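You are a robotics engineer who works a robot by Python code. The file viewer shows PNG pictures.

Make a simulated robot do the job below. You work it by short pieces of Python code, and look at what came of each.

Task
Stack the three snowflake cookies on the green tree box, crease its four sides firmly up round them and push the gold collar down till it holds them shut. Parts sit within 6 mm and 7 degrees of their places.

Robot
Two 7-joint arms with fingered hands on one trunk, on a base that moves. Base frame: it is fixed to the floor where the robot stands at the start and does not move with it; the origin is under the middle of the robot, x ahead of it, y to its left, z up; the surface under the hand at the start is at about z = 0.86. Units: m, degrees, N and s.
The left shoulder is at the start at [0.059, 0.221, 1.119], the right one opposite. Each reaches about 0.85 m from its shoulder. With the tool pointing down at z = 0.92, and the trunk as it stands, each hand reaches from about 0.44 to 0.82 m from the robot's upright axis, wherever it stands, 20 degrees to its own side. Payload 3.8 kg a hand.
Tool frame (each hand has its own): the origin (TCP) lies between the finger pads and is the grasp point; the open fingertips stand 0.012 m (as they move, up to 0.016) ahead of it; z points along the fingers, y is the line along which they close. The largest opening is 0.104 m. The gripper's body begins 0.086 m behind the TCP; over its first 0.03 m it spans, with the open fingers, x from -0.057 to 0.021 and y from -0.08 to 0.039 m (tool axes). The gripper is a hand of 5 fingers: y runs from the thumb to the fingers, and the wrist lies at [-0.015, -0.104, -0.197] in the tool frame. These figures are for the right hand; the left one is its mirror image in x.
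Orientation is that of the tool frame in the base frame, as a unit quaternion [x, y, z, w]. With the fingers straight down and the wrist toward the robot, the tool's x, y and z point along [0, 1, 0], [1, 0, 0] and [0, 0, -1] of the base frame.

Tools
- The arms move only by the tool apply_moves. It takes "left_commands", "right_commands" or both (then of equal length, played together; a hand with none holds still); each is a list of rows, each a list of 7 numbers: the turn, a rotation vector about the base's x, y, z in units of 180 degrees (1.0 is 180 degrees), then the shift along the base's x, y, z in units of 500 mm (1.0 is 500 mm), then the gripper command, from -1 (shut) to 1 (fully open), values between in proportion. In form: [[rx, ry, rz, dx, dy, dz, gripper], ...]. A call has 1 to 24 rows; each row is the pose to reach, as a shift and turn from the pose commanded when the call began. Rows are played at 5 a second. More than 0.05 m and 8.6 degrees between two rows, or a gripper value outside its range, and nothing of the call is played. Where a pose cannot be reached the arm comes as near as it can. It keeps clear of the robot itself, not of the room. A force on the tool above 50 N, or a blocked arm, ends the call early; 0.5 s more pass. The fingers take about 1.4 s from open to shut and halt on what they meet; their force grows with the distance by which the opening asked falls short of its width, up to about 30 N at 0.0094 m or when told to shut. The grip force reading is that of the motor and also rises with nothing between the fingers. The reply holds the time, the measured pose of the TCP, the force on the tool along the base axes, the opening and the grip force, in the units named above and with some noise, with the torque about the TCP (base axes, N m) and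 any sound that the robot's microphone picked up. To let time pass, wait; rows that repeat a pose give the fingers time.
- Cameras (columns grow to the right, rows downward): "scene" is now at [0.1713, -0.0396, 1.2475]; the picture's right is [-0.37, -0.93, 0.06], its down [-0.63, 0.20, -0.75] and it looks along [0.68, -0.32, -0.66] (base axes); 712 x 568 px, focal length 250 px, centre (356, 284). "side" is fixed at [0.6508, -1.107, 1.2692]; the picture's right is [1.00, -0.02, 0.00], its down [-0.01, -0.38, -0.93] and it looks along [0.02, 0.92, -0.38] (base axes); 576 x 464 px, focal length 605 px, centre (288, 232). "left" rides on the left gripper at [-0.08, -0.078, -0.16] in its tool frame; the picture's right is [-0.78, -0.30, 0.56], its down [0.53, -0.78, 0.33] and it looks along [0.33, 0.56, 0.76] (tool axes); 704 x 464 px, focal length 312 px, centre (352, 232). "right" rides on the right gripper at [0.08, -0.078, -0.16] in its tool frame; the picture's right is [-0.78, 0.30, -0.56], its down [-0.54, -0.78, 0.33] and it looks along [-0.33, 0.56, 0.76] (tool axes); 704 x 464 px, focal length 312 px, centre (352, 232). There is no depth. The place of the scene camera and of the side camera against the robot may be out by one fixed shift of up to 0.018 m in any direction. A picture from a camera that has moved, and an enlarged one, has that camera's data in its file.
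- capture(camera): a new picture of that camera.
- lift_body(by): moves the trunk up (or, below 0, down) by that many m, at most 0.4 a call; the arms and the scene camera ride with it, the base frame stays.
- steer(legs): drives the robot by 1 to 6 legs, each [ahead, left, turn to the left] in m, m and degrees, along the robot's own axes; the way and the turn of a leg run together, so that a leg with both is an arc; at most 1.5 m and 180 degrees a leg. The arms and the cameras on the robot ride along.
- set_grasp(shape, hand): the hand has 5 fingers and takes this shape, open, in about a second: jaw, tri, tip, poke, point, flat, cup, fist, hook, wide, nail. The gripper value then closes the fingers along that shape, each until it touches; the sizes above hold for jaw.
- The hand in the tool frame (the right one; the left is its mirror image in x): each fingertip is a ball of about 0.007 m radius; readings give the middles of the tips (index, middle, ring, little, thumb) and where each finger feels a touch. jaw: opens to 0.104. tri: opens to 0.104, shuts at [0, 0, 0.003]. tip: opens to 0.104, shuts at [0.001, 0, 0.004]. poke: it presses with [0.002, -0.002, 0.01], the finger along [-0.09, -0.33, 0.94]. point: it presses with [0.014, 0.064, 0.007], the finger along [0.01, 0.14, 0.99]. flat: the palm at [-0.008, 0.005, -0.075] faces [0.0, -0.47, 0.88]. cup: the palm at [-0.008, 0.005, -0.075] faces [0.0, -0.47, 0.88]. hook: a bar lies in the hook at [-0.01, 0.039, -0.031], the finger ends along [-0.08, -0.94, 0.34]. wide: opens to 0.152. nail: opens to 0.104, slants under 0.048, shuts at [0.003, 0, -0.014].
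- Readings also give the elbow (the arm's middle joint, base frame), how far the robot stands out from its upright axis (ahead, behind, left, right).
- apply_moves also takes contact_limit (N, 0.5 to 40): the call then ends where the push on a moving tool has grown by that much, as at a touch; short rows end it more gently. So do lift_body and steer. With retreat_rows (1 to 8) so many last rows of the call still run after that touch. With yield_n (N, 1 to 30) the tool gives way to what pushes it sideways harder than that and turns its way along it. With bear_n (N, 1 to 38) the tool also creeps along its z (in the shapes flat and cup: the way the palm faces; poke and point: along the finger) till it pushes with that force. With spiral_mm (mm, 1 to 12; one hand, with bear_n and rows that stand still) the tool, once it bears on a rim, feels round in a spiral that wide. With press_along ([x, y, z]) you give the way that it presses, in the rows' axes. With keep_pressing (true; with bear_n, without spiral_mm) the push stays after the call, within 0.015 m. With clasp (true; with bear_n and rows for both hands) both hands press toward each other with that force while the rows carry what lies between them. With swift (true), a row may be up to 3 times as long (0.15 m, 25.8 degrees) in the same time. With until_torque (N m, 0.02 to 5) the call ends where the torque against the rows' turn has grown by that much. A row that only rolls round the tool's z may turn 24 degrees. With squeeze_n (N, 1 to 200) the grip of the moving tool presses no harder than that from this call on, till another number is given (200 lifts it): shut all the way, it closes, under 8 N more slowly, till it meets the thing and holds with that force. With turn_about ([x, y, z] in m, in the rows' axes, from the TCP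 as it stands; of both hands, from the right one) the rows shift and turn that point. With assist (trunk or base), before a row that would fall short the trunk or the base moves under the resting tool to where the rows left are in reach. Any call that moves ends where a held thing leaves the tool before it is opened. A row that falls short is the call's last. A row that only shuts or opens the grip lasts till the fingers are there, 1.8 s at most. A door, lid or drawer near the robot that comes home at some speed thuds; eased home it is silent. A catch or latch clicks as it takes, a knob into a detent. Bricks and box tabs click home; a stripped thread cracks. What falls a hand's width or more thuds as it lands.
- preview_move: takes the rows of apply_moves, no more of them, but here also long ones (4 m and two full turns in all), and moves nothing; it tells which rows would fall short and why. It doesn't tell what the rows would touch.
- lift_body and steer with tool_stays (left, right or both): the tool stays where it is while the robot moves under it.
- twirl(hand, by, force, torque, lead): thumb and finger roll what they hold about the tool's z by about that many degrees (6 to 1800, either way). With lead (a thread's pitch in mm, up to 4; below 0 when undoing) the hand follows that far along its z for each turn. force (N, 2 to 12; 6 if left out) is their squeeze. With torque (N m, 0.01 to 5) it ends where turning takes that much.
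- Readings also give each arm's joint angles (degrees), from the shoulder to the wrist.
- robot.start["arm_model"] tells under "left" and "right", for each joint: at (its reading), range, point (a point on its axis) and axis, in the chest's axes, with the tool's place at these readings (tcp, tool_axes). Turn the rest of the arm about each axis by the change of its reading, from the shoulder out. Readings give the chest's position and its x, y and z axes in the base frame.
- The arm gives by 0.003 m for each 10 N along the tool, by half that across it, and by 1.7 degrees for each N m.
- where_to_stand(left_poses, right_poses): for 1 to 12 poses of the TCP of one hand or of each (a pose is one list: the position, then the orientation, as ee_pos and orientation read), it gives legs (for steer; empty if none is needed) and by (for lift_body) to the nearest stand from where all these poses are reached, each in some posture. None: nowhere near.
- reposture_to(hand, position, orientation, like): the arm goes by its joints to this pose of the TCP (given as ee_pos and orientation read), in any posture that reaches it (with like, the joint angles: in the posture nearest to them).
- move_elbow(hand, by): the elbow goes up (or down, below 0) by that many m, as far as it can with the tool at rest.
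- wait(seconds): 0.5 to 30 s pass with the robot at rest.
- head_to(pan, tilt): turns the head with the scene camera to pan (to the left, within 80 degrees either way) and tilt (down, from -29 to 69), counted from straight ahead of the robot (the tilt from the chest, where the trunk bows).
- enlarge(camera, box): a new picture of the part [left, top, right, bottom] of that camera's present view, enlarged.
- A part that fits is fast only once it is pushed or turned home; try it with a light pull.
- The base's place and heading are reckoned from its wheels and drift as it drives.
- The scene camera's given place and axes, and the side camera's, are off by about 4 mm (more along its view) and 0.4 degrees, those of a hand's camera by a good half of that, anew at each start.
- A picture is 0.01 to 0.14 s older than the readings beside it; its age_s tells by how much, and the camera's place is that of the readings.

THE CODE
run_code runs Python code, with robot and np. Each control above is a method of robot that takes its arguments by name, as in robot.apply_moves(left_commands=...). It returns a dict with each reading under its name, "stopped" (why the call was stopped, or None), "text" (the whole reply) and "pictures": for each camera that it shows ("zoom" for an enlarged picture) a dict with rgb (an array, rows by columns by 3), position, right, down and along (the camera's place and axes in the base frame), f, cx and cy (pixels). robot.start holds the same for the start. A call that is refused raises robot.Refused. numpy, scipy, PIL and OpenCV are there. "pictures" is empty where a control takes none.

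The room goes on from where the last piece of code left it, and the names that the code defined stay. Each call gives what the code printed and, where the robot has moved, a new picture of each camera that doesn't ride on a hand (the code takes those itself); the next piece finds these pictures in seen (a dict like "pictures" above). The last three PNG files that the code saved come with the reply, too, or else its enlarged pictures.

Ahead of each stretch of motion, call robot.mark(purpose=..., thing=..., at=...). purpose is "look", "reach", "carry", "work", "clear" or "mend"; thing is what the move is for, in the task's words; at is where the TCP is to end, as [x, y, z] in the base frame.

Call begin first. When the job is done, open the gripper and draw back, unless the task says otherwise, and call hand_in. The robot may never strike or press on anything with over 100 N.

Request:
begin()

```text
The code runs in /workdir/runs/start0.
t: 0.0
left_ee_pos: [0.5961, -0.014, 1.1207]
left_orientation: [0.707, 0.707, 0.0, 0.001]
left_contact_force: [0.0, -0.3, 0.1]
left_wrist_torque: [-0.01, 0.0, 0.0]
left_gripper_width: 0.1035
left_gripper_force: 0.0
left_shape: jaw
left_fingertips: [[-0.0056, 0.0578, 0.0026], [0.0104, 0.0591, 0.0046], [0.0282, 0.0597, -0.0006], [0.0428, 0.0567, -0.0192], [-0.0002, -0.0594, 0.0013]]
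left_joint angles: [103.4, 10.1, -59.7, 76.4, 51.6, -101.5, 53.2]
left_elbow: [0.351, 0.2479, 1.1529]
right_ee_pos: [0.4314, -0.4129, 1.1648]
right_orientation: [0.707, 0.707, -0.001, 0.0]
right_contact_force: [0.0, -0.4, -0.4]
right_wrist_torque: [-0.02, 0.01, -0.03]
right_gripper_width: 0.1039
right_gripper_force: 0.1
right_shape: jaw
right_fingertips: [[0.0062, 0.0581, 0.0031], [-0.0111, 0.0589, 0.0039], [-0.0281, 0.0594, 0.0001], [-0.0427, 0.0577, -0.0189], [0.0009, -0.0585, 0.0011]]
right_joint angles: [65.9, 74.2, -4.1, 107.4, 79.7, -109.0, 18.9]
right_elbow: [0.1445, -0.4993, 1.0976]
trunk travel left (down, up): [-0.2, 0.256]
robot x, y, heading: [0.0017, -0.005, 0.4]
stands out: [0.672, 0.316, 0.324, 0.571]
chest position: [0.0189, 0.0016, 1.1263]
chest axes: [[0.9851, 0.0, -0.1722], [0.0, 1.0, 0.0001], [0.1722, -0.0001, 0.9851]]
head pan, tilt: [-21.9, 32.3]
at 0 s; pictures: scene, side
```

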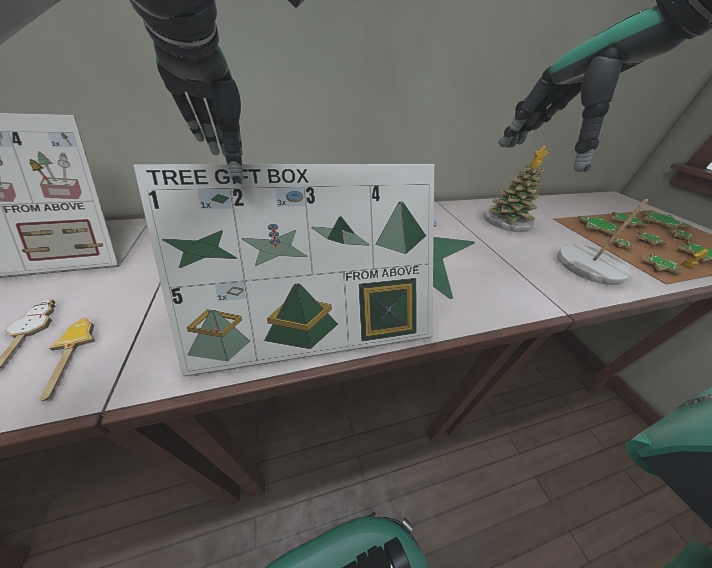

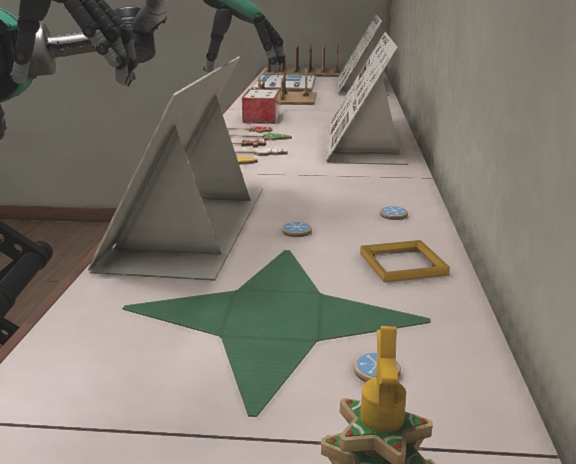

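```python
import numpy as np, json
from PIL import Image
print(robot.start.keys())
print(robot.start['arm_model'])
for k,p in robot.start['pictures'].items():
    print(k,{a:b for a,b in p.items() if a!='rgb'})
def save(p,name):
    Image.fromarray(np.asarray(p['rgb']).astype(np.uint8)).save(name)
r=robot.enlarge(camera='scene',box=[130,155,450,385]); save(r['pictures']['zoom'],'a.png')
r=robot.enlarge(camera='side',box=[100,190,470,440]); save(r['pictures']['zoom'],'b.png')
r=robot.capture(camera='left'); print(r['pictures'].keys()); save(r['pictures']['left'],'c.png')
```

```text
dict_keys(['stopped', 'text', 't', 'left_ee_pos', 'left_orientation', 'left_contact_force', 'left_wrist_torque', 'left_gripper_width', 'left_gripper_force', 'left_shape', 'left_fingertips', 'left_joint angles', 'left_elbow', 'right_ee_pos', 'right_orientation', 'right_contact_force', 'right_wrist_torque', 'right_gripper_width', 'right_gripper_force', 'right_shape', 'right_fingertips', 'right_joint angles', 'right_elbow', 'trunk travel left (down, up)', 'robot x, y, heading', 'stands out', 'chest position', 'chest axes', 'head pan, tilt', 'pictures', 'arm_model'])
{'left': {'at': [103.35, 10.07, -59.68, 76.36, 51.64, -101.51, 53.21], 'range': [[-66.0, 170.0], [-23.0, 147.0], [-147.0, 147.0], [2.0, 144.0], [-164.0, 164.0], [-115.0, 115.0], [-172.0, 172.0]], 'point': [[0.0396, 0.1522, 0.0002], [0.0397, 0.2212, 0.0002], [0.1236, 0.2366, 0.0201], [0.3203, 0.2472, 0.0822], [0.3744, 0.1758, 0.1444], [0.4313, 0.0008, 0.2704], [0.4714, 0.0008, 0.2329]], 'axis': [[0.0, -1.0, 0.0001], [-0.2312, 0.0001, 0.9729], [-0.9579, -0.1749, -0.2277], [0.2855, -0.4972, -0.8193], [-0.2552, 0.7846, -0.5651], [-0.5472, -0.599, -0.5847], [-0.7302, 0.0002, 0.6832]], 'slides': [False, False, False, False, False, False, False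], 'tcp': [0.5681, -0.0143, 0.0941], 'tool_axes': [[0.0, 1.0, -0.0003], [0.9851, 0.0, 0.172], [0.172, -0.0003, -0.9851]]}, 'right': {'at': [65.9, 74.16, -4.13, 107.43, 79.74, -108.95, 18.92], 'range': [[-66.0, 170.0], [-23.0, 147.0], [-147.0, 147.0], [2.0, 144.0], [-164.0, 164.0], [-115.0, 115.0], [-172.0, 172.0]], 'point': [[0.0396, -0.152, 0.0002], [0.0396, -0.221, 0.0002], [0.0615, -0.3053, -0.0095], [0.1263, -0.5013, -0.0062], [0.1768, -0.4961, 0.0904], [0.2602, -0.4276, 0.2855], [0.3003, -0.4276, 0.248]], 'axis': [[0.0, -1.0, 0.0001], [-0.4081, -0.0001, -0.913], [0.2492, -0.962, -0.1113], [-0.8466, -0.2722, 0.4573], [0.374, 0.3071, 0.8751], [0.2218, -0.9458, 0.2371], [0.7303, 0.0, -0.6832]], 'slides': [False, False, False, False, False, False, False], 'tcp': [0.397, -0.4126, 0.1092], 'tool_axes': [[-0.0004, 1.0, -0.0004], [0.9851, 0.0004, 0.1721], [0.1721, -0.0003, -0.9851]]}}
scene {'position': array([ 0.1713, -0.0396,  1.2475]), 'right': array([-0.3677, -0.9277,  0.0642]), 'down': array([-0.6344,  0.1998, -0.7467]), 'along': array([ 0.6799, -0.3153, -0.662 ]), 'f': 249.9, 'cx': 356.0, 'cy': 284.0, 'age_s': 0.043}
right {'position': array([ 0.3517, -0.3314,  1.3243]), 'right': array([ 0.2967, -0.776 ,  0.5565]), 'down': array([-0.7766, -0.5352, -0.3322]), 'along': array([ 0.5556, -0.3337, -0.7615]), 'f': 311.9, 'cx': 352.0, 'cy': 232.0, 'age_s': 0.038}
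left {'position': array([ 0.5182, -0.0948,  1.2801]), 'right': array([-0.297 , -0.7763, -0.556 ]), 'down': array([-0.7773,  0.5348, -0.3315]), 'along': array([ 0.5546,  0.3337, -0.7622]), 'f': 311.9, 'cx': 352.0, 'cy': 232.0, 'age_s': 0.028}
side {'position': array([ 0.6508, -1.107 ,  1.2692]), 'right': array([ 0.9998, -0.0214,  0.    ]), 'down': array([-0.0081, -0.3797, -0.9251]), 'along': array([ 0.0198,  0.9249, -0.3798]), 'f': 605.2, 'cx': 288.0, 'cy': 232.0, 'age_s': 0.114}
dict_keys(['left'])
at 0 s; pictures: a.png, b.png, c.png
```

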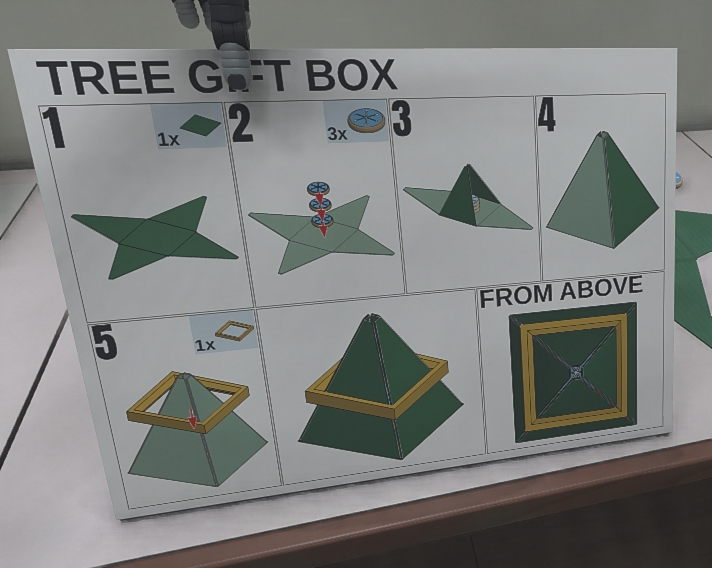

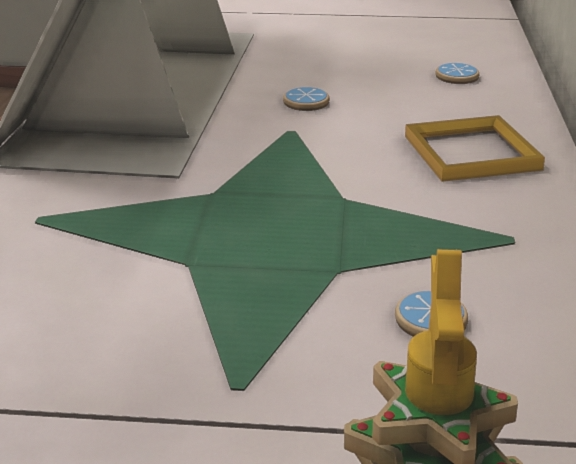

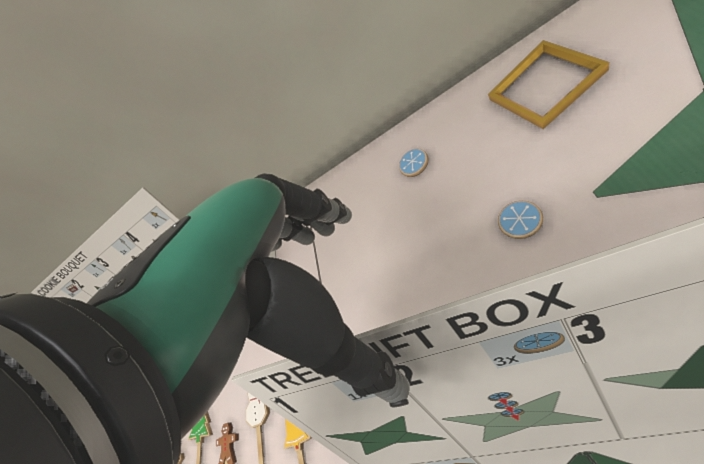

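```python
r=robot.capture(camera='right'); R0=r['pictures']['right']; save(R0,'a.png')
L0=robot.capture(camera='left')['pictures']['left']
S0=robot.start['pictures']['side']; C0=robot.start['pictures']['scene']
r=robot.enlarge(camera='scene',box=[155,265,345,375]); save(r['pictures']['zoom'],'b.png')
r=robot.enlarge(camera='scene',box=[225,180,435,285]); save(r['pictures']['zoom'],'c.png')
```

```text
at 0 s; pictures: a.png, b.png, c.png
```

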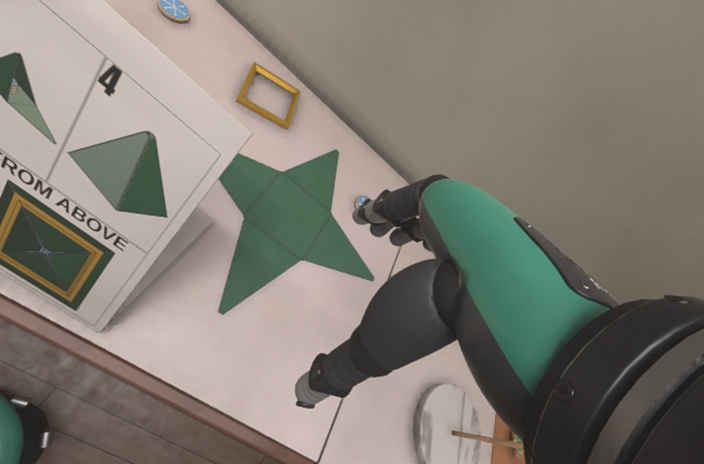

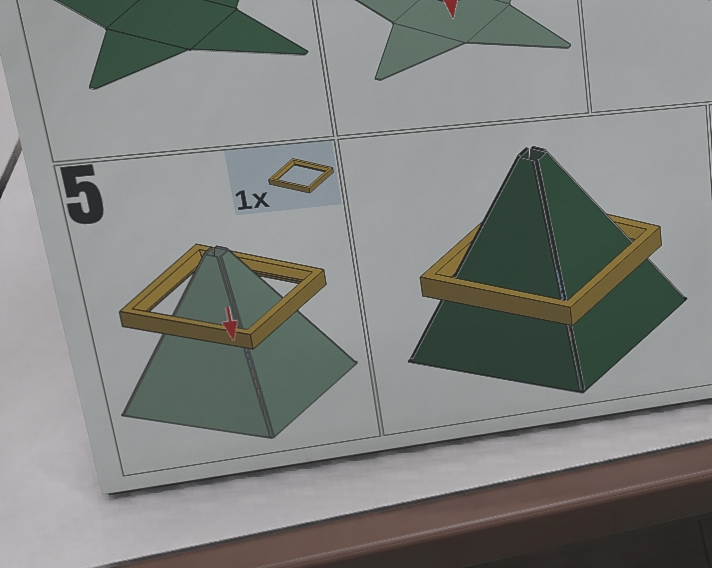

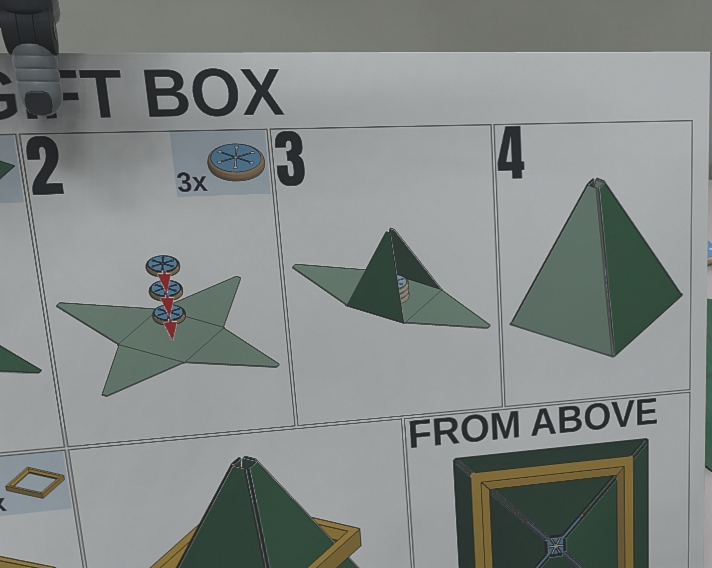

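```python
def ray(p,u,v):
    d=np.array(p['along'])+np.array(p['right'])*(u-p['cx'])/p['f']+np.array(p['down'])*(v-p['cy'])/p['f']
    return np.array(p['position']),d/np.linalg.norm(d)
def onz(p,u,v,z):
    o,d=ray(p,u,v); return o+d*(z-o[2])/d[2]
def tri(*obs):
    A=np.zeros((3,3));b=np.zeros(3);rs=[]
    for p,u,v in obs:
        o,d=ray(p,u,v);M=np.eye(3)-np.outer(d,d);A+=M;b+=M@o;rs.append((o,M))
    x=np.linalg.solve(A,b)
    return x,[round(float(np.linalg.norm(M@(x-o))),4) for o,M in rs]
def proj(p,x):
    d=np.array(x)-np.array(p['position']);z=d@p['along']
    return np.array([p['cx']+p['f']*(d@p['right'])/z,p['cy']+p['f']*(d@p['down'])/z])
def zoom(cam,box,name=None):
    p=robot.enlarge(camera=cam,box=box)['pictures']['zoom']
    if name: save(p,name)
    return p
np.set_printoptions(precision=4,suppress=True)
ZR=zoom('right',[170,130,440,325],'a.png')
ZL=zoom('left',[380,10,704,250],'b.png')
ZS=zoom('side',[110,230,450,430],'c.png')
for p in (ZR,ZL,ZS): print({a:b for a,b in p.items() if a!='rgb'},p['rgb'].shape)
```

```text
{'position': array([ 0.3517, -0.3314,  1.3243]), 'right': array([ 0.2967, -0.776 ,  0.5565]), 'down': array([-0.7766, -0.5352, -0.3322]), 'along': array([ 0.5556, -0.3337, -0.7615]), 'f': 742.2, 'cx': 463.8, 'cy': 242.7, 'age_s': 0.038} (464, 704, 3)
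{'position': array([ 0.5182, -0.0948,  1.2801]), 'right': array([-0.297 , -0.7763, -0.556 ]), 'down': array([-0.7773,  0.5348, -0.3315]), 'along': array([ 0.5546,  0.3337, -0.7622]), 'f': 603.0, 'cx': 23.5, 'cy': 429.2, 'age_s': 0.028} (464, 704, 3)
{'position': array([ 0.6508, -1.107 ,  1.2692]), 'right': array([ 0.9998, -0.0214,  0.    ]), 'down': array([-0.0081, -0.3797, -0.9251]), 'along': array([ 0.0198,  0.9249, -0.3798]), 'f': 1025.2, 'cx': 301.6, 'cy': 71.0, 'age_s': 0.114} (464, 576, 3)
at 0 s; pictures: a.png, b.png, c.png
```

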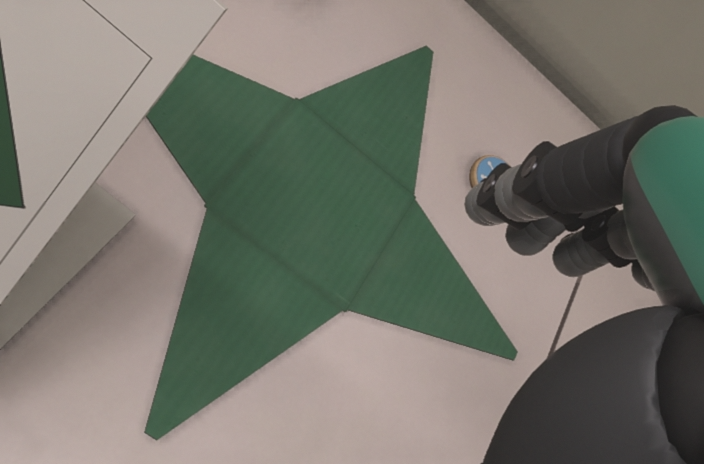

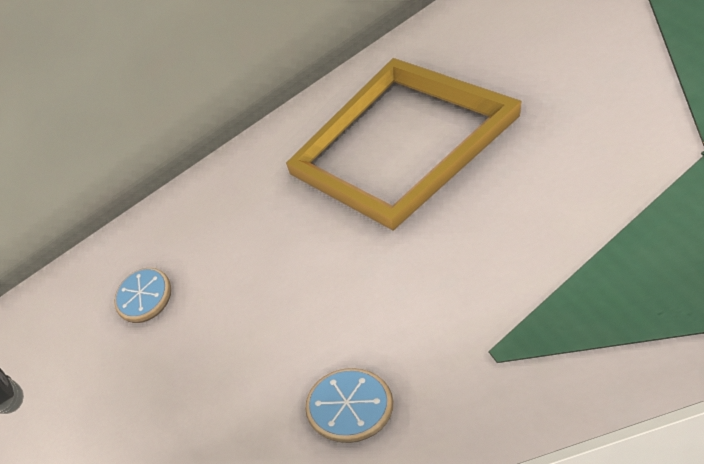

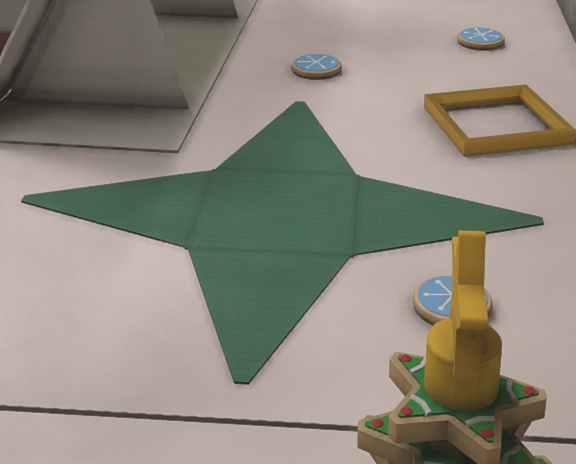

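```python
# base corners: FL (far,left: +x,+y), FR(+x,-y), NR(-x,-y), NL
pts={'FL':[(ZR,298,99),(ZS,358,176),(ZL,702,154)],
'FR':[(ZR,415,198),(ZS,354,256)],
'NR':[(ZR,346,311),(ZS,188,248)],
'NL':[(ZR,206,206),(ZS,216,169)],
'tipF':[(ZR,430,48),(ZS,543,220)],
'tipR':[(ZR,516,355),(ZS,241,382)],
'tipN':[(ZR,151,436),(ZS,23,199)],
'tipL':[(ZL,493,357),(ZS,300,102)],
'ck1':[(ZL,348,401),(ZS,316,62)],
'ck2':[(ZL,140,292),(ZS,481,35),(R0,174,8)],
'colNL':[(ZL,393,220),(ZS,425,95),(R0,237,98)],
'colFL':[(ZL,287,162),(ZS,525,85),(R0,253,63)],
'colFR':[(ZL,394,58),(R0,299,91)],
'colNR':[(ZL,521,101),(ZS,465,140),(R0,287,127)],
}
for k,o in pts.items():
    x,e=tri(*o); print(k,x,e,[onz(*a,0.862)[:2] for a in o])
print('ck3',onz(ZS,453,293,0.87),onz(ZR,490,169,0.87),tri((ZS,453,293),(ZR,490,169)))
```

```text
FL [ 0.7115 -0.3602  0.8657] [0.0037, 0.0032, 0.0022] [array([ 0.7117, -0.3633]), array([ 0.7143, -0.3477]), array([ 0.7127, -0.3598])]
FR [ 0.6993 -0.4788  0.8654] [0.0032, 0.0032] [array([ 0.698 , -0.4802]), array([ 0.7025, -0.47  ])]
NR [ 0.5805 -0.466   0.867 ] [0.0017, 0.0017] [array([ 0.5812, -0.4678]), array([ 0.5811, -0.4566])]
NL [ 0.5933 -0.3489  0.8688] [0.003, 0.003] [array([ 0.5936, -0.35  ]), array([ 0.5947, -0.3327])]
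tipF [ 0.8458 -0.4346  0.8661] [0.004, 0.004] [array([ 0.8445, -0.4358]), array([ 0.852 , -0.4223])]
tipR [ 0.625  -0.6105  0.8647] [0.0003, 0.0003] [array([ 0.6263, -0.6122]), array([ 0.6251, -0.607 ])]
tipN [ 0.4471 -0.393   0.8691] [0.0007, 0.0007] [array([ 0.4492, -0.3938]), array([ 0.4429, -0.3808])]
tipL [ 0.6673 -0.2136  0.87  ] [0.0012, 0.0012] [array([ 0.6689, -0.2159]), array([ 0.6688, -0.1948])]
ck1 [ 0.6849 -0.1364  0.8798] [0.0015, 0.0015] [array([ 0.6905, -0.1384]), array([ 0.688 , -0.0904])]
ck2 [ 0.8642 -0.0635  0.8753] [0.0019, 0.0074, 0.0057] [array([ 0.8731, -0.0621]), array([ 0.8795, -0.0114]), array([ 0.8709, -0.0599])]
colNL [ 0.7811 -0.2294  0.8781] [0.0017, 0.0066, 0.0057] [array([ 0.79  , -0.2334]), array([ 0.7928, -0.1805]), array([ 0.7892, -0.2291])]
colFL [ 0.8799 -0.2092  0.8782] [0.0012, 0.0071, 0.0062] [array([ 0.8929, -0.2129]), array([ 0.8973, -0.1575]), array([ 0.8897, -0.2079])]
colFR [ 0.8987 -0.3063  0.8753] [0.0016, 0.0016] [array([ 0.9135, -0.3144]), array([ 0.9125, -0.3051])]
colNR [ 0.8016 -0.3255  0.878 ] [0.0004, 0.0073, 0.007] [array([ 0.8126, -0.335 ]), array([ 0.8153, -0.2817]), array([ 0.8077, -0.3265])]
ck3 [ 0.7648 -0.5293  0.87  ] [ 0.7639 -0.5288  0.87  ] (array([ 0.7647, -0.529 ,  0.8695]), [0.0003, 0.0003])
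at 0 s; pictures: none, as the robot has not moved
```

```python
Z1=zoom('side',[115,270,215,350],'a.png')
Z2=zoom('side',[205,340,305,420],'b.png')
Z3=zoom('side',[350,235,460,335],'c.png')
```

```text
at 0 s; pictures: a.png, b.png, c.png
```

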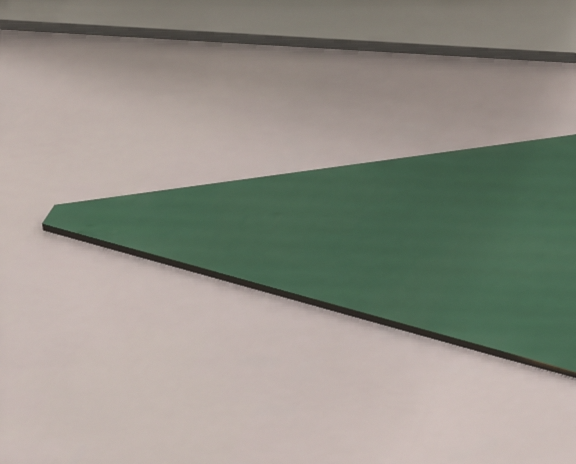

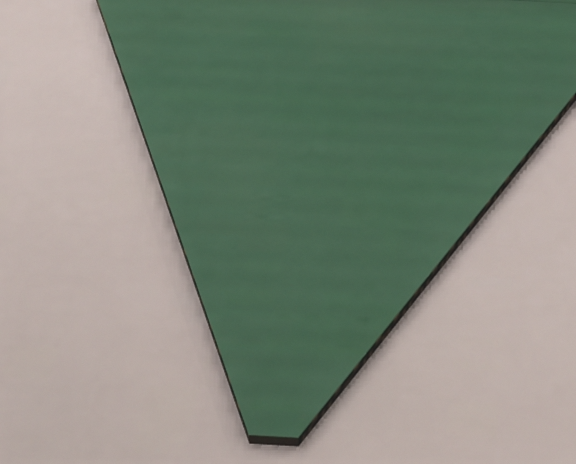

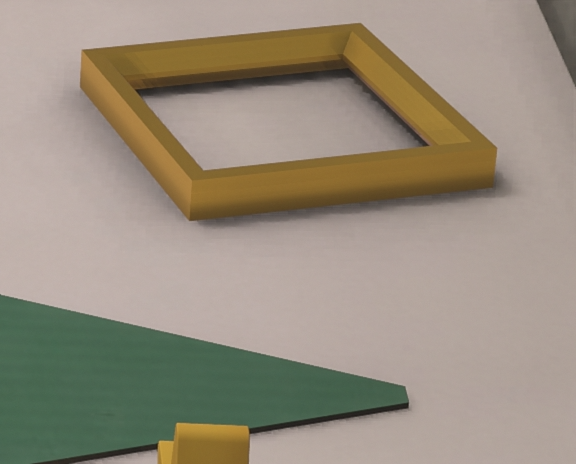

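```python
zt=0.863
print('card top right',tri((R0,252,134),(C0,434,164),(S0,176,92)))
print('card top left',tri((C0,134,165),(S0,240,57),(L0,233,377)))
print('card bot right',onz(R0,103,331,zt),onz(C0,432,343,zt),onz(S0,89,271,zt))
print('card bot left',onz(C0,184,376,zt))
print('card foot back right',onz(R0,213,221,zt),onz(S0,216,279,zt), 'back left',onz(S0,264,187,zt))
print('table front',onz(R0,0,293,zt),onz(R0,305,462,zt),onz(C0,105,413,zt),onz(C0,570,315,zt),onz(S0,0,350,zt))
print('wall',onz(R0,225,10,zt),onz(R0,400,165,zt),onz(L0,320,178,zt),onz(L0,570,5,zt),onz(S0,555,450,zt),onz(S0,435,178,zt))
print('tree top',tri((C0,543,147),(S0,387,328)), 'base',onz(C0,510,222,zt))
print('stand',onz(C0,595,268,zt),tri((C0,645,199),(R0,521,444)),onz(R0,447,438,zt+0.015))
Zc=zoom('scene',[340,262,430,348],'a.png')
Zd=zoom('scene',[250,185,310,270],'b.png')
Ze=zoom('left',[385,135,565,255],'c.png')
```

```text
card top right (array([ 0.5169, -0.3135,  1.136 ]), [0.0051, 0.0036, 0.0073])
card top left (array([0.583 , 0.0895, 1.1354]), [0.0023, 0.0045, 0.0026])
card bot right [ 0.3771 -0.2906  0.863 ] [ 0.3677 -0.298   0.863 ] [ 0.3647 -0.2681  0.863 ]
card bot left [0.4454 0.1159 0.863 ]
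card foot back right [ 0.5601 -0.3171  0.863 ] [ 0.5611 -0.2994  0.863 ] back left [0.6257 0.1389 0.863 ]
table front [ 0.3735 -0.1927  0.863 ] [ 0.3256 -0.5901  0.863 ] [0.4209 0.2092 0.863 ] [ 0.3287 -0.6358  0.863 ] [ 0.319  -0.4826  0.863 ]
wall [ 0.9578 -0.1085  0.863 ] [ 0.9378 -0.5895  0.863 ] [0.9816 0.1117 0.863 ] [ 0.9368 -0.3691  0.863 ] [ 0.9117 -0.6634  0.863 ] [1.0107 0.1961 0.863 ]
tree top (array([ 0.7076, -0.8358,  1.1025]), [0.001, 0.001]) base [ 0.7084 -0.8633  0.863 ]
stand [ 0.4279 -0.8849  0.863 ] (array([ 0.4088, -0.7373,  1.0823]), [0.0123, 0.0123]) [ 0.4249 -0.8394  0.878 ]
at 0 s; pictures: a.png, b.png, c.png
```

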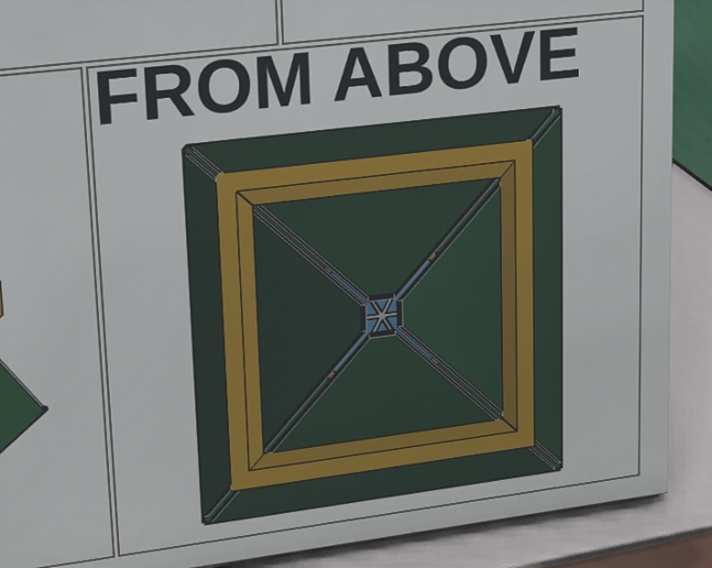

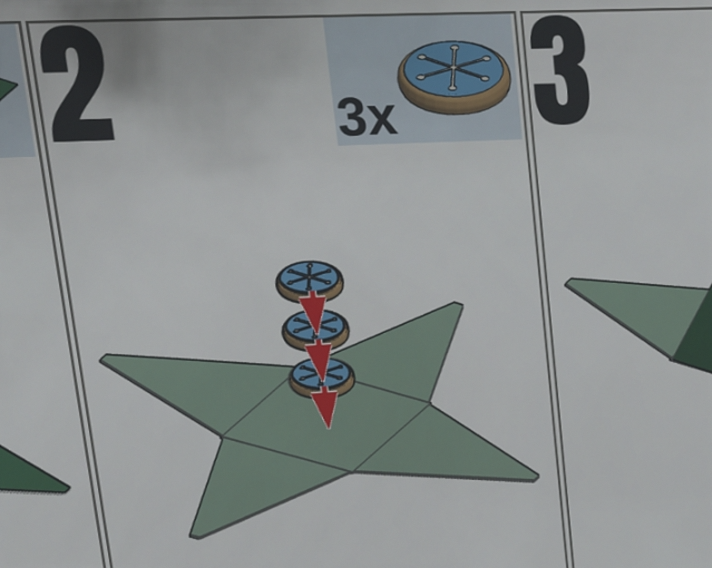

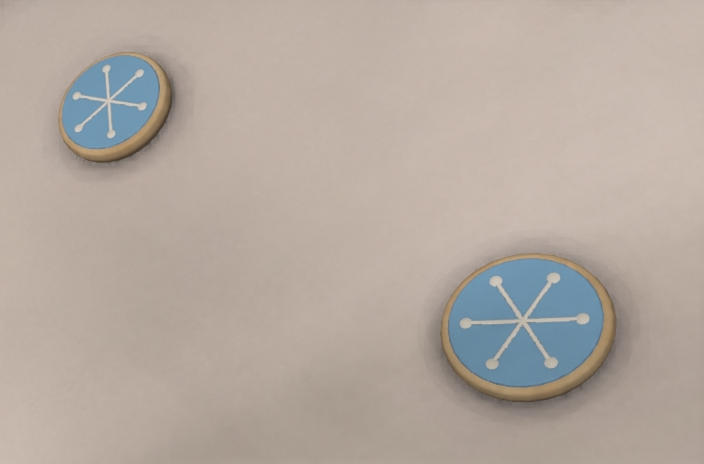

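```python
from scipy.spatial.transform import Rotation as Rot
from scipy.optimize import least_squares
zc=0.874
for nm,c,arms,rim in (('ck1',(523,320),[(583,319),(554,278),(496,281),(466,323),(492,364),(551,362)],[(442,335),(616,320),(535,254),(520,401)]),
                  ('ck2',(109,101),[(142,106),(140,73),(107,69),(77,96),(78,128),(111,134)],[(58,122),(172,92),(128,52),(103,162)])):
    c0=onz(Ze,*c,zc); print(nm,c0)
    print([ (round(np.degrees(np.arctan2(*(onz(Ze,*a,zc)-c0)[1::-1]))%60,1),round(np.linalg.norm(onz(Ze,*a,zc)-c0),4)) for a in arms])
    print([round(np.linalg.norm(onz(Ze,*a,zc-0.003)[:2]-c0[:2]),4) for a in rim])
AM=robot.start['arm_model']
def fk(side,q,cp,cR):
    m=AM[side];R=np.eye(3);t=np.zeros(3);pts=[]
    for i in range(7):
        p=np.array(m['point'][i]);a=np.array(m['axis'][i]);a=a/np.linalg.norm(a)
        pts.append(R@p+t)
        Ri=Rot.from_rotvec(a*np.radians(q[i]-m['at'][i])).as_matrix()
        t=R@(p-Ri@p)+t;R=R@Ri
    tcp=R@np.array(m['tcp'])+t;T=R@np.array(m['tool_axes']).T
    return cp+cR@tcp,cR@T,np.array([cp+cR@p for p in pts])
s=robot.start
cp=np.array(s['chest position']);cR=np.array(s['chest axes']).T
print(fk('right',s['right_joint angles'],cp,cR))
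for e in range(2,40,6):
    q=list(s['right_joint angles']);q[3]=e;P=fk('right',q,cp,cR)[2];print(e,np.linalg.norm(P[5]-P[1]))
def ori(yaw,tilt=0,lean=0):
    # yaw about base z from 'wrist toward robot'; tilt about tool y; lean about tool x
    R0_=np.array([[0,1,0],[1,0,0],[0,0,-1.]]).T
    return Rot.from_euler('z',yaw,degrees=True).as_matrix()@R0_@Rot.from_euler('y',tilt,degrees=True).as_matrix()@Rot.from_euler('x',lean,degrees=True).as_matrix()
def pose(p,R): return list(map(float,p))+list(map(float,Rot.from_matrix(R).as_quat()))
for P in ([pose([0.868,-0.062,0.88],ori(45))],[pose([0.868,-0.062,0.88],ori(45)),pose([0.687,-0.137,0.88],ori(80)),pose([0.646,-0.413,0.88],ori(45)),pose([0.765,-0.529,0.88],ori(20))]):
    print(robot.where_to_stand(right_poses=P))
Z4=zoom('side',[340,335,420,400],'a.png')
Z5=zoom('side',[262,200,332,256],'b.png')
Z6=zoom('side',[70,50,290,290],'c.png')
```

```text
ck1 [ 0.6856 -0.1363  0.874 ]
[(np.float64(55.0), np.float64(0.0168)), (np.float64(55.5), np.float64(0.0164)), (np.float64(56.8), np.float64(0.0165)), (np.float64(57.5), np.float64(0.0167)), (np.float64(56.8), np.float64(0.0171)), (np.float64(56.0), np.float64(0.0168))]
[np.float64(0.0246), np.float64(0.0254), np.float64(0.0245), np.float64(0.0265)]
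ck2 [ 0.8629 -0.0629  0.874 ]
[(np.float64(38.6), np.float64(0.0163)), (np.float64(38.3), np.float64(0.0169)), (np.float64(37.5), np.float64(0.0165)), (np.float64(38.4), np.float64(0.0165)), (np.float64(36.9), np.float64(0.0169)), (np.float64(37.4), np.float64(0.0165))]
[np.float64(0.0252), np.float64(0.0267), np.float64(0.0253), np.float64(0.0273)]
(array([ 0.4286, -0.4116,  1.1656]), array([[ 0.001 ,  1.0001, -0.0003],
       [ 1.    , -0.001 , -0.0009],
       [-0.0009, -0.0003, -1.0001]]), array([[ 0.0579, -0.1504,  1.1197],
       [ 0.0579, -0.2194,  1.1197],
       [ 0.0778, -0.3037,  1.1064],
       [ 0.1421, -0.4998,  1.0985],
       [ 0.2084, -0.4946,  1.185 ],
       [ 0.3242, -0.4263,  1.3629],
       [ 0.3572, -0.4264,  1.319 ]]))
2 0.6209036102079039
8 0.6225892014043111
14 0.6225740935077413
20 0.6208583185806607
26 0.6174466143832773
32 0.6123484131261717
38 0.6055778189208464
{'stopped': None, 'text': 'legs: [[0.15, 0.0, 0.0], [0.0, 0.0, 30.0]]\nby: 0.0', 'legs': [[0.15, 0.0, 0.0], [0.0, 0.0, 30.0]], 'by': 0.0, 'pictures': {}}
{'stopped': None, 'text': 'legs: [[0.15, -0.075, 0.0], [0.0, 0.0, 30.0]]\nby: 0.0', 'legs': [[0.15, -0.075, 0.0], [0.0, 0.0, 30.0]], 'by': 0.0, 'pictures': {}}
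at 0 s; pictures: scene, side, a.png, b.png, c.png
```

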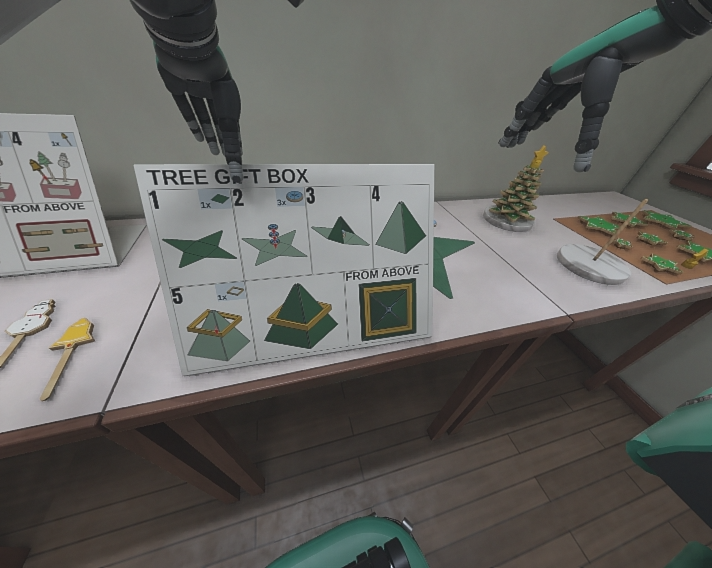

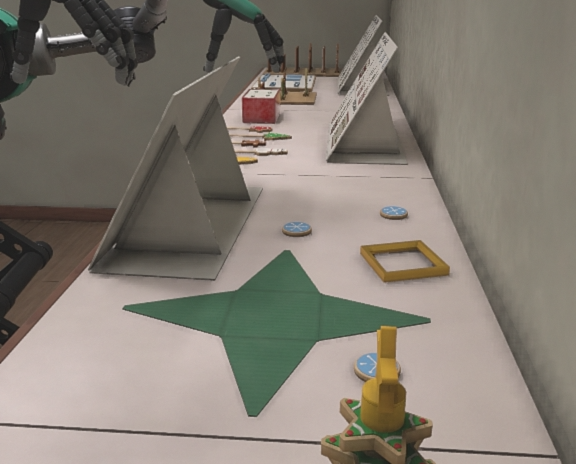

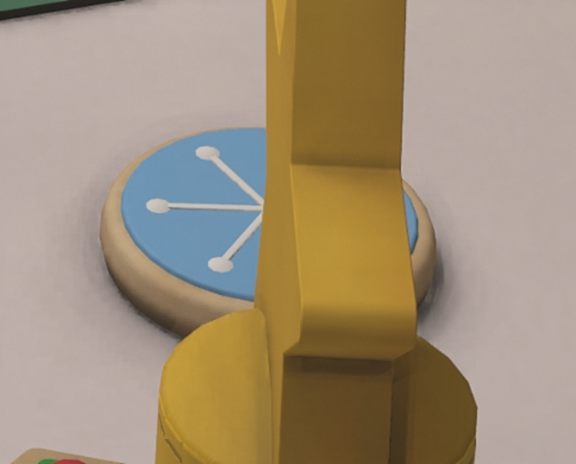

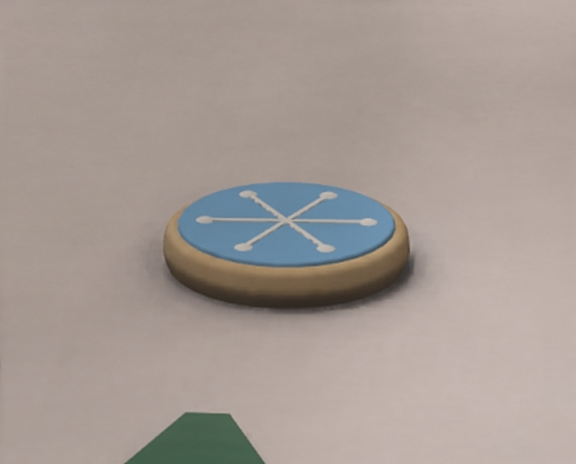

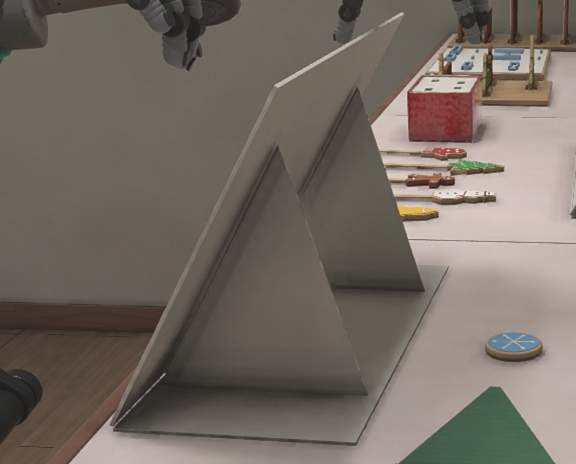

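```python
Z4=zoom('right',[270,345,390,425],'a.png')
Z5=zoom('right',[335,175,455,255],'b.png')
Z6=zoom('side',[0,0,190,150],'c.png')
```

```text
at 0 s; pictures: a.png, b.png, c.png
```

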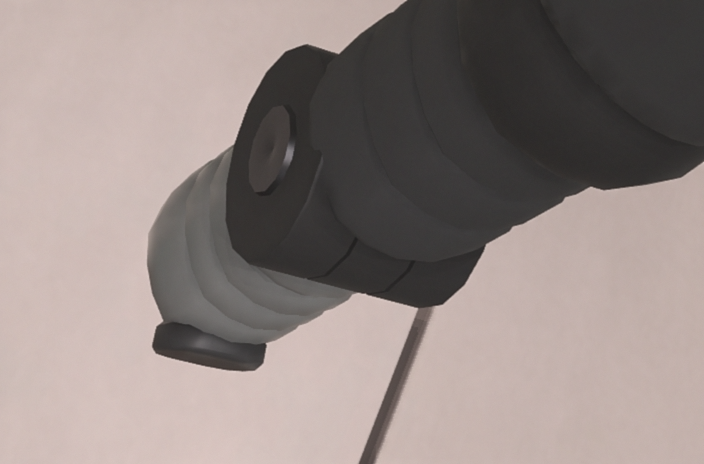

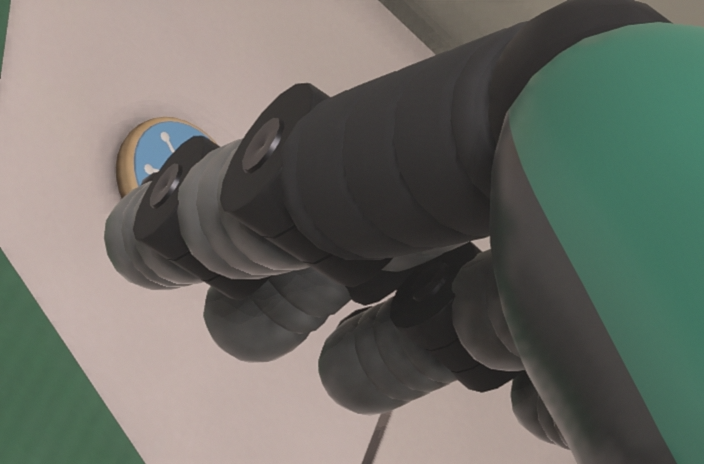

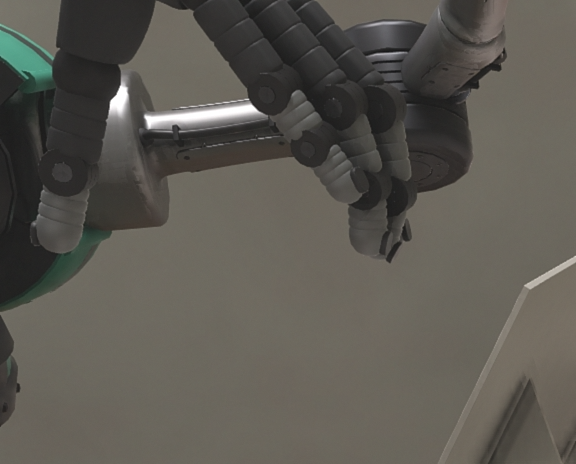

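```python
ZT=0.863
def quadpts(a,b,c,d,n=28):
    a,b,c,d=map(np.array,(a,b,c,d));u=np.linspace(0,1,n)
    return np.array([(a*(1-s)+b*s)*(1-t)+(d*(1-s)+c*s)*t for s in u for t in u])
print('support near',onz(Z6 if False else S0,210,252,0.866),'far',onz(S0,248,198,0.866))
card=np.vstack([quadpts([0.372,-0.295,ZT],[0.440,0.116,ZT],[0.583,0.09,1.136],[0.517,-0.318,1.136],40),
  quadpts([0.385,-0.23,ZT],[0.57,-0.255,ZT],[0.50,-0.245,1.08],[0.495,-0.245,1.08],16),
  quadpts([0.372,-0.295,ZT+.003],[0.44,0.116,ZT+.003],[0.626,0.10,ZT+.003],[0.56,-0.32,ZT+.003],16)])
def segd(P,a,b):
    d=b-a;t=np.clip((P-a)@d/(d@d),0,1);return np.linalg.norm(P-a-t[:,None]*d,axis=1).min()
def clear(side,tcp,T,P,obst=None):
    obst=card if obst is None else obst
    m=1 if side=='right' else -1
    w=lambda v: tcp+T@np.array([m*v[0],v[1],v[2]])
    return dict(up=segd(obst,P[1],P[3])-0.065,fore=segd(obst,P[3],P[5])-0.05,hand=segd(obst,P[5],w([-0.015,-0.02,-0.085]))-0.048,cam=segd(obst,w([0.08,-0.078,-0.16]),w([0.0,-0.07,-0.15]))-0.03)
def chest(x,y,th,h):
    Rz=Rot.from_euler('z',th,degrees=True).as_matrix()
    return np.array([x,y,0])+Rz@np.array([0.0189,0.0,1.1263+h]),Rz@cR
def ik(side,p,R,cp_,cR_,q0,it=40):
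    q=np.array(q0,float);rg=np.array(AM[side]['range'])
    m=AM[side]
    for k in range(it):
        t,T,P=fk(side,q,cp_,cR_)
        e=np.r_[np.clip(np.array(p)-t,-.05,.05),0.3*np.clip(Rot.from_matrix(R@T.T).as_rotvec(),-.2,.2)]
        if np.linalg.norm(e)<3e-4: break
        J=np.zeros((6,7));Rr=np.eye(3)
        for i in range(7):
            a=np.array(m['axis'][i]);aw=cR_@Rr@a
            J[:3,i]=np.cross(aw,t-P[i]);J[3:,i]=0.3*aw
            Rr=Rr@Rot.from_rotvec(a*np.radians(q[i]-m['at'][i])).as_matrix()
        q=np.clip(q+np.degrees(J.T@np.linalg.solve(J@J.T+1e-4*np.eye(6),e)),rg[:,0]+2,rg[:,1]-2)
    return q,np.linalg.norm(e),(t,T,P)
tg={'ck2':([0.866,-0.062,0.88],ori(60)),'ck1':([0.686,-0.137,0.88],ori(85)),'box':([0.646,-0.413,0.88],ori(60)),'ck3':([0.765,-0.529,0.88],ori(40)),
'N':([0.48,-0.396,0.87],ori(84)),'F':([0.815,-0.431,0.87],ori(84)),'R':([0.628,-0.58,0.87],ori(-6)),'Lt':([0.664,-0.24,0.87],ori(10,-25)),'Lr':([0.664,-0.235,0.87],ori(84)),'col':([0.84,-0.268,0.87],ori(11.5)),'col2':([0.84,-0.268,0.87],ori(101.5))}
print(ori(10,-25)@np.array([-0.015,-0.104,-0.197]))
for st in [(0.12,-0.25,30,0.1),(0.12,-0.3,45,0.1),(0.12,-0.2,35,0.15),(0.12,-0.35,55,0.05),(0.12,-0.15,30,0.2)]:
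    print(st);c_=chest(*st)
    for k,(p,R) in tg.items():
        q,e,F=ik('right',p,R,*c_,s['right_joint angles'],80)
        print('  ',k,round(e,3),q.round(0),F[2][3].round(2),{a:round(b,3) for a,b in clear('right',*F).items() if b<0.08})
```

```text
support near [ 0.5434 -0.2079  0.866 ] far [0.5944 0.0585 0.866 ]
[-0.1145  0.0505  0.1849]
(0.12, -0.25, 30, 0.1)
   ck2 0.0 [ 76.  13. -36.  25.  58. -54. -35.] [ 0.54 -0.32  1.12] {'up': np.float64(-0.056), 'fore': np.float64(-0.023)}
   ck1 0.0 [ 41.  42. -32.  94.  69. -68. -30.] [ 0.49 -0.5   1.04] {'fore': np.float64(0.068), 'cam': np.float64(0.062)}
   box 0.0 [ -8.  24.  37. 118.  59. -88. -43.] [ 0.3  -0.56  0.97] {}
   ck3 0.0 [  6.  35.  41.  90.  56. -82. -42.] [ 0.38 -0.57  0.99] {}
   N 0.0 [-28.   6.  41. 140.  66. -98. -66.] [ 0.17 -0.53  0.98] {}
   F 0.0 [ 39.  56. -13.  57.  91. -80. -78.] [ 0.49 -0.57  1.09] {}
   R 0.0 [-21.  12.  54. 126.  32. -75.   3.] [ 0.21 -0.55  0.97] {}
   Lt 0.0 [ 77.  53. -93. 115.  29. -96.  79.] [ 0.55 -0.51  1.14] {'fore': np.float64(-0.006), 'hand': np.float64(0.0), 'cam': np.float64(0.053)}
   Lr 0.0 [ 21.  57. -19. 106.  77. -63. -35.] [ 0.45 -0.59  1.06] {'cam': np.float64(0.05)}
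   col 0.0 [ 45.  51. -38.  85.  35. -63.  43.] [ 0.5  -0.53  1.07] {}
   col2 0.0 [ 70.  33. -30.  29.  80. -85. -91.] [ 0.55 -0.43  1.11] {'up': np.float64(0.04), 'fore': np.float64(0.065)}
(0.12, -0.3, 45, 0.1)
   ck2 0.0 [ 61.  34. -31.  50.  56. -57. -20.] [ 0.57 -0.37  1.08] {'up': np.float64(-0.001), 'fore': np.float64(0.041)}
   ck1 0.0 [ 24.  55. -18. 102.  70. -62. -22.] [ 0.53 -0.53  1.06] {'cam': np.float64(0.062)}
   box 0.0 [-14.  11.  54. 126.  57. -91. -45.] [ 0.3  -0.54  0.95] {}
   ck3 0.0 [  1.  23.  65.  99.  48. -91. -46.] [ 0.4  -0.53  0.96] {}
   N 0.028 [ -24.  -17.   56.  142.   59. -105.  -74.] [ 0.17 -0.48  0.97] {}
   F 0.0 [  9.  48.  35.  71.  75. -90. -73.] [ 0.49 -0.56  1.03] {}
   R 0.0 [-37.   2.  64. 132.  37. -67.  10.] [ 0.2  -0.58  1.01] {}
   Lt 0.0 [  50.   63.  -64.  120.   23. -103.   78.] [ 0.57 -0.51  1.11] {'fore': np.float64(-0.005), 'hand': np.float64(0.0), 'cam': np.float64(0.053)}
   Lr 0.0 [ -3.  41.  16. 114.  65. -75. -35.] [ 0.44 -0.57  1.  ] {'cam': np.float64(0.05)}
   col 0.0 [ 21.  65. -18.  95.  36. -62.  53.] [ 0.54 -0.56  1.1 ] {}
   col2 0.0 [ 44.  51. -13.  53.  85. -83. -79.] [ 0.57 -0.48  1.08] {'up': np.float64(0.08)}
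(0.12, -0.2, 35, 0.15)
   ck2 0.0 [ 60.  29. -32.  44.  61. -54. -33.] [ 0.55 -0.33  1.12] {'up': np.float64(-0.055), 'fore': np.float64(-0.016)}
   ck1 0.0 [ 22.  51. -20.  97.  74. -60. -37.] [ 0.48 -0.49  1.09] {'fore': np.float64(0.047), 'cam': np.float64(0.062)}
   box 0.0 [-11.  16.  50. 111.  60. -88. -59.] [ 0.29 -0.48  1.01] {}
   ck3 0.0 [  6.  31.  57.  80.  52. -84. -58.] [ 0.39 -0.49  1.03] {}
   N 0.0 [-31.  -2.  53. 130.  68. -97. -83.] [ 0.16 -0.46  1.04] {}
   F 0.0 [ 27.  56.   5.  47.  87. -83. -91.] [ 0.5  -0.5   1.12] {}
   R 0.0 [-24.   8.  63. 115.  40. -65.  -9.] [ 0.21 -0.49  1.03] {}
   Lt 0.0 [ 46.  65. -70. 119.  16. -91.  76.] [ 0.52 -0.5   1.16] {'fore': np.float64(-0.015), 'hand': np.float64(0.0), 'cam': np.float64(0.053)}
   Lr 0.0 [ -2.  38.  13. 105.  68. -75. -52.] [ 0.39 -0.51  1.04] {'fore': np.float64(0.067), 'cam': np.float64(0.05)}
   col 0.0 [ 25.  59. -24.  87.  37. -53.  42.] [ 0.49 -0.51  1.12] {}
   col2 0.0 [ 60.  41. -22.  28.  81. -84. -99.] [ 0.56 -0.39  1.14] {'up': np.float64(0.006), 'fore': np.float64(0.032)}
(0.12, -0.35, 55, 0.05)
   ck2 0.0 [ 58.  44. -26.  59.  56. -63. -12.] [ 0.6  -0.39  1.04] {'up': np.float64(0.028)}
   ck1 0.0 [ 14.  60.  -1. 108.  71. -66. -15.] [ 0.56 -0.54  1.02] {'cam': np.float64(0.062)}
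   box 0.0 [-13.   8.  66. 134.  58. -99. -38.] [ 0.33 -0.55  0.9 ] {}
   ck3 0.0 [ -4.  22.  77. 108.  50. -97. -39.] [ 0.41 -0.55  0.92] {}
   N 0.082 [-34. -21.  59. 142.  65. -97. -67.] [ 0.16 -0.53  0.96] {}
   F 0.0 [   3.   42.   55.   82.   68. -100.  -67.] [ 0.51 -0.56  0.97] {}
   R 0.0 [-54.  -2.  71. 141.  44. -65.  25.] [ 0.2  -0.65  1.03] {}
   Lt 0.0 [  44.   70.  -51.  125.   30. -110.   79.] [ 0.6  -0.51  1.08] {'fore': np.float64(-0.002), 'hand': np.float64(0.0), 'cam': np.float64(0.052)}
   Lr 0.0 [ -2.  31.  31. 121.  59. -89. -32.] [ 0.45 -0.54  0.93] {'cam': np.float64(0.05)}
   col 0.0 [  8.  47.  18. 102.  25. -80.  38.] [ 0.53 -0.54  0.98] {}
   col2 0.0 [ 30.  72. -14.  65. 106. -74. -71.] [ 0.59 -0.54  1.09] {}
(0.12, -0.15, 30, 0.2)
   ck2 0.0 [ 63.  21. -31.  27.  66. -49. -49.] [ 0.53 -0.27  1.17] {'up': np.float64(-0.025), 'fore': np.float64(-0.011)}
   ck1 0.0 [ 22.  47. -22.  90.  75. -59. -49.] [ 0.44 -0.45  1.12] {'fore': np.float64(0.015), 'cam': np.float64(0.062)}
   box 0.0 [ -9.  20.  45.  98.  62. -83. -68.] [ 0.28 -0.45  1.06] {}
   ck3 0.0 [ 11.  37.  47.  62.  58. -75. -67.] [ 0.4  -0.47  1.1 ] {}
   N 0.0 [-29.   5.  48. 117.  68. -93. -91.] [ 0.16 -0.44  1.08] {}
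   F 0.018 [  44.   51.  -10.   27.   87.  -82. -104.] [ 0.54 -0.41  1.21] {'up': np.float64(0.052), 'fore': np.float64(0.068)}
   R 0.0 [-17.  12.  60. 101.  41. -60. -19.] [ 0.22 -0.44  1.06] {}
   Lt 0.0 [ 41.  63. -71. 112.  10. -82.  75.] [ 0.48 -0.48  1.19] {'fore': np.float64(-0.038), 'hand': np.float64(0.0), 'cam': np.float64(0.053)}
   Lr 0.0 [  1.  37.   9.  95.  70. -72. -63.] [ 0.37 -0.47  1.09] {'fore': np.float64(0.043), 'cam': np.float64(0.05)}
   col 0.0 [ 28.  52. -27.  76.  37. -46.  33.] [ 0.46 -0.46  1.15] {'fore': np.float64(0.051)}
   col2 0.093 [112.  23. 145.  39. 162. -72. -92.] [ 0.57 -0.3   1.35] {}
at 0 s; pictures: none, as the robot has not moved
```

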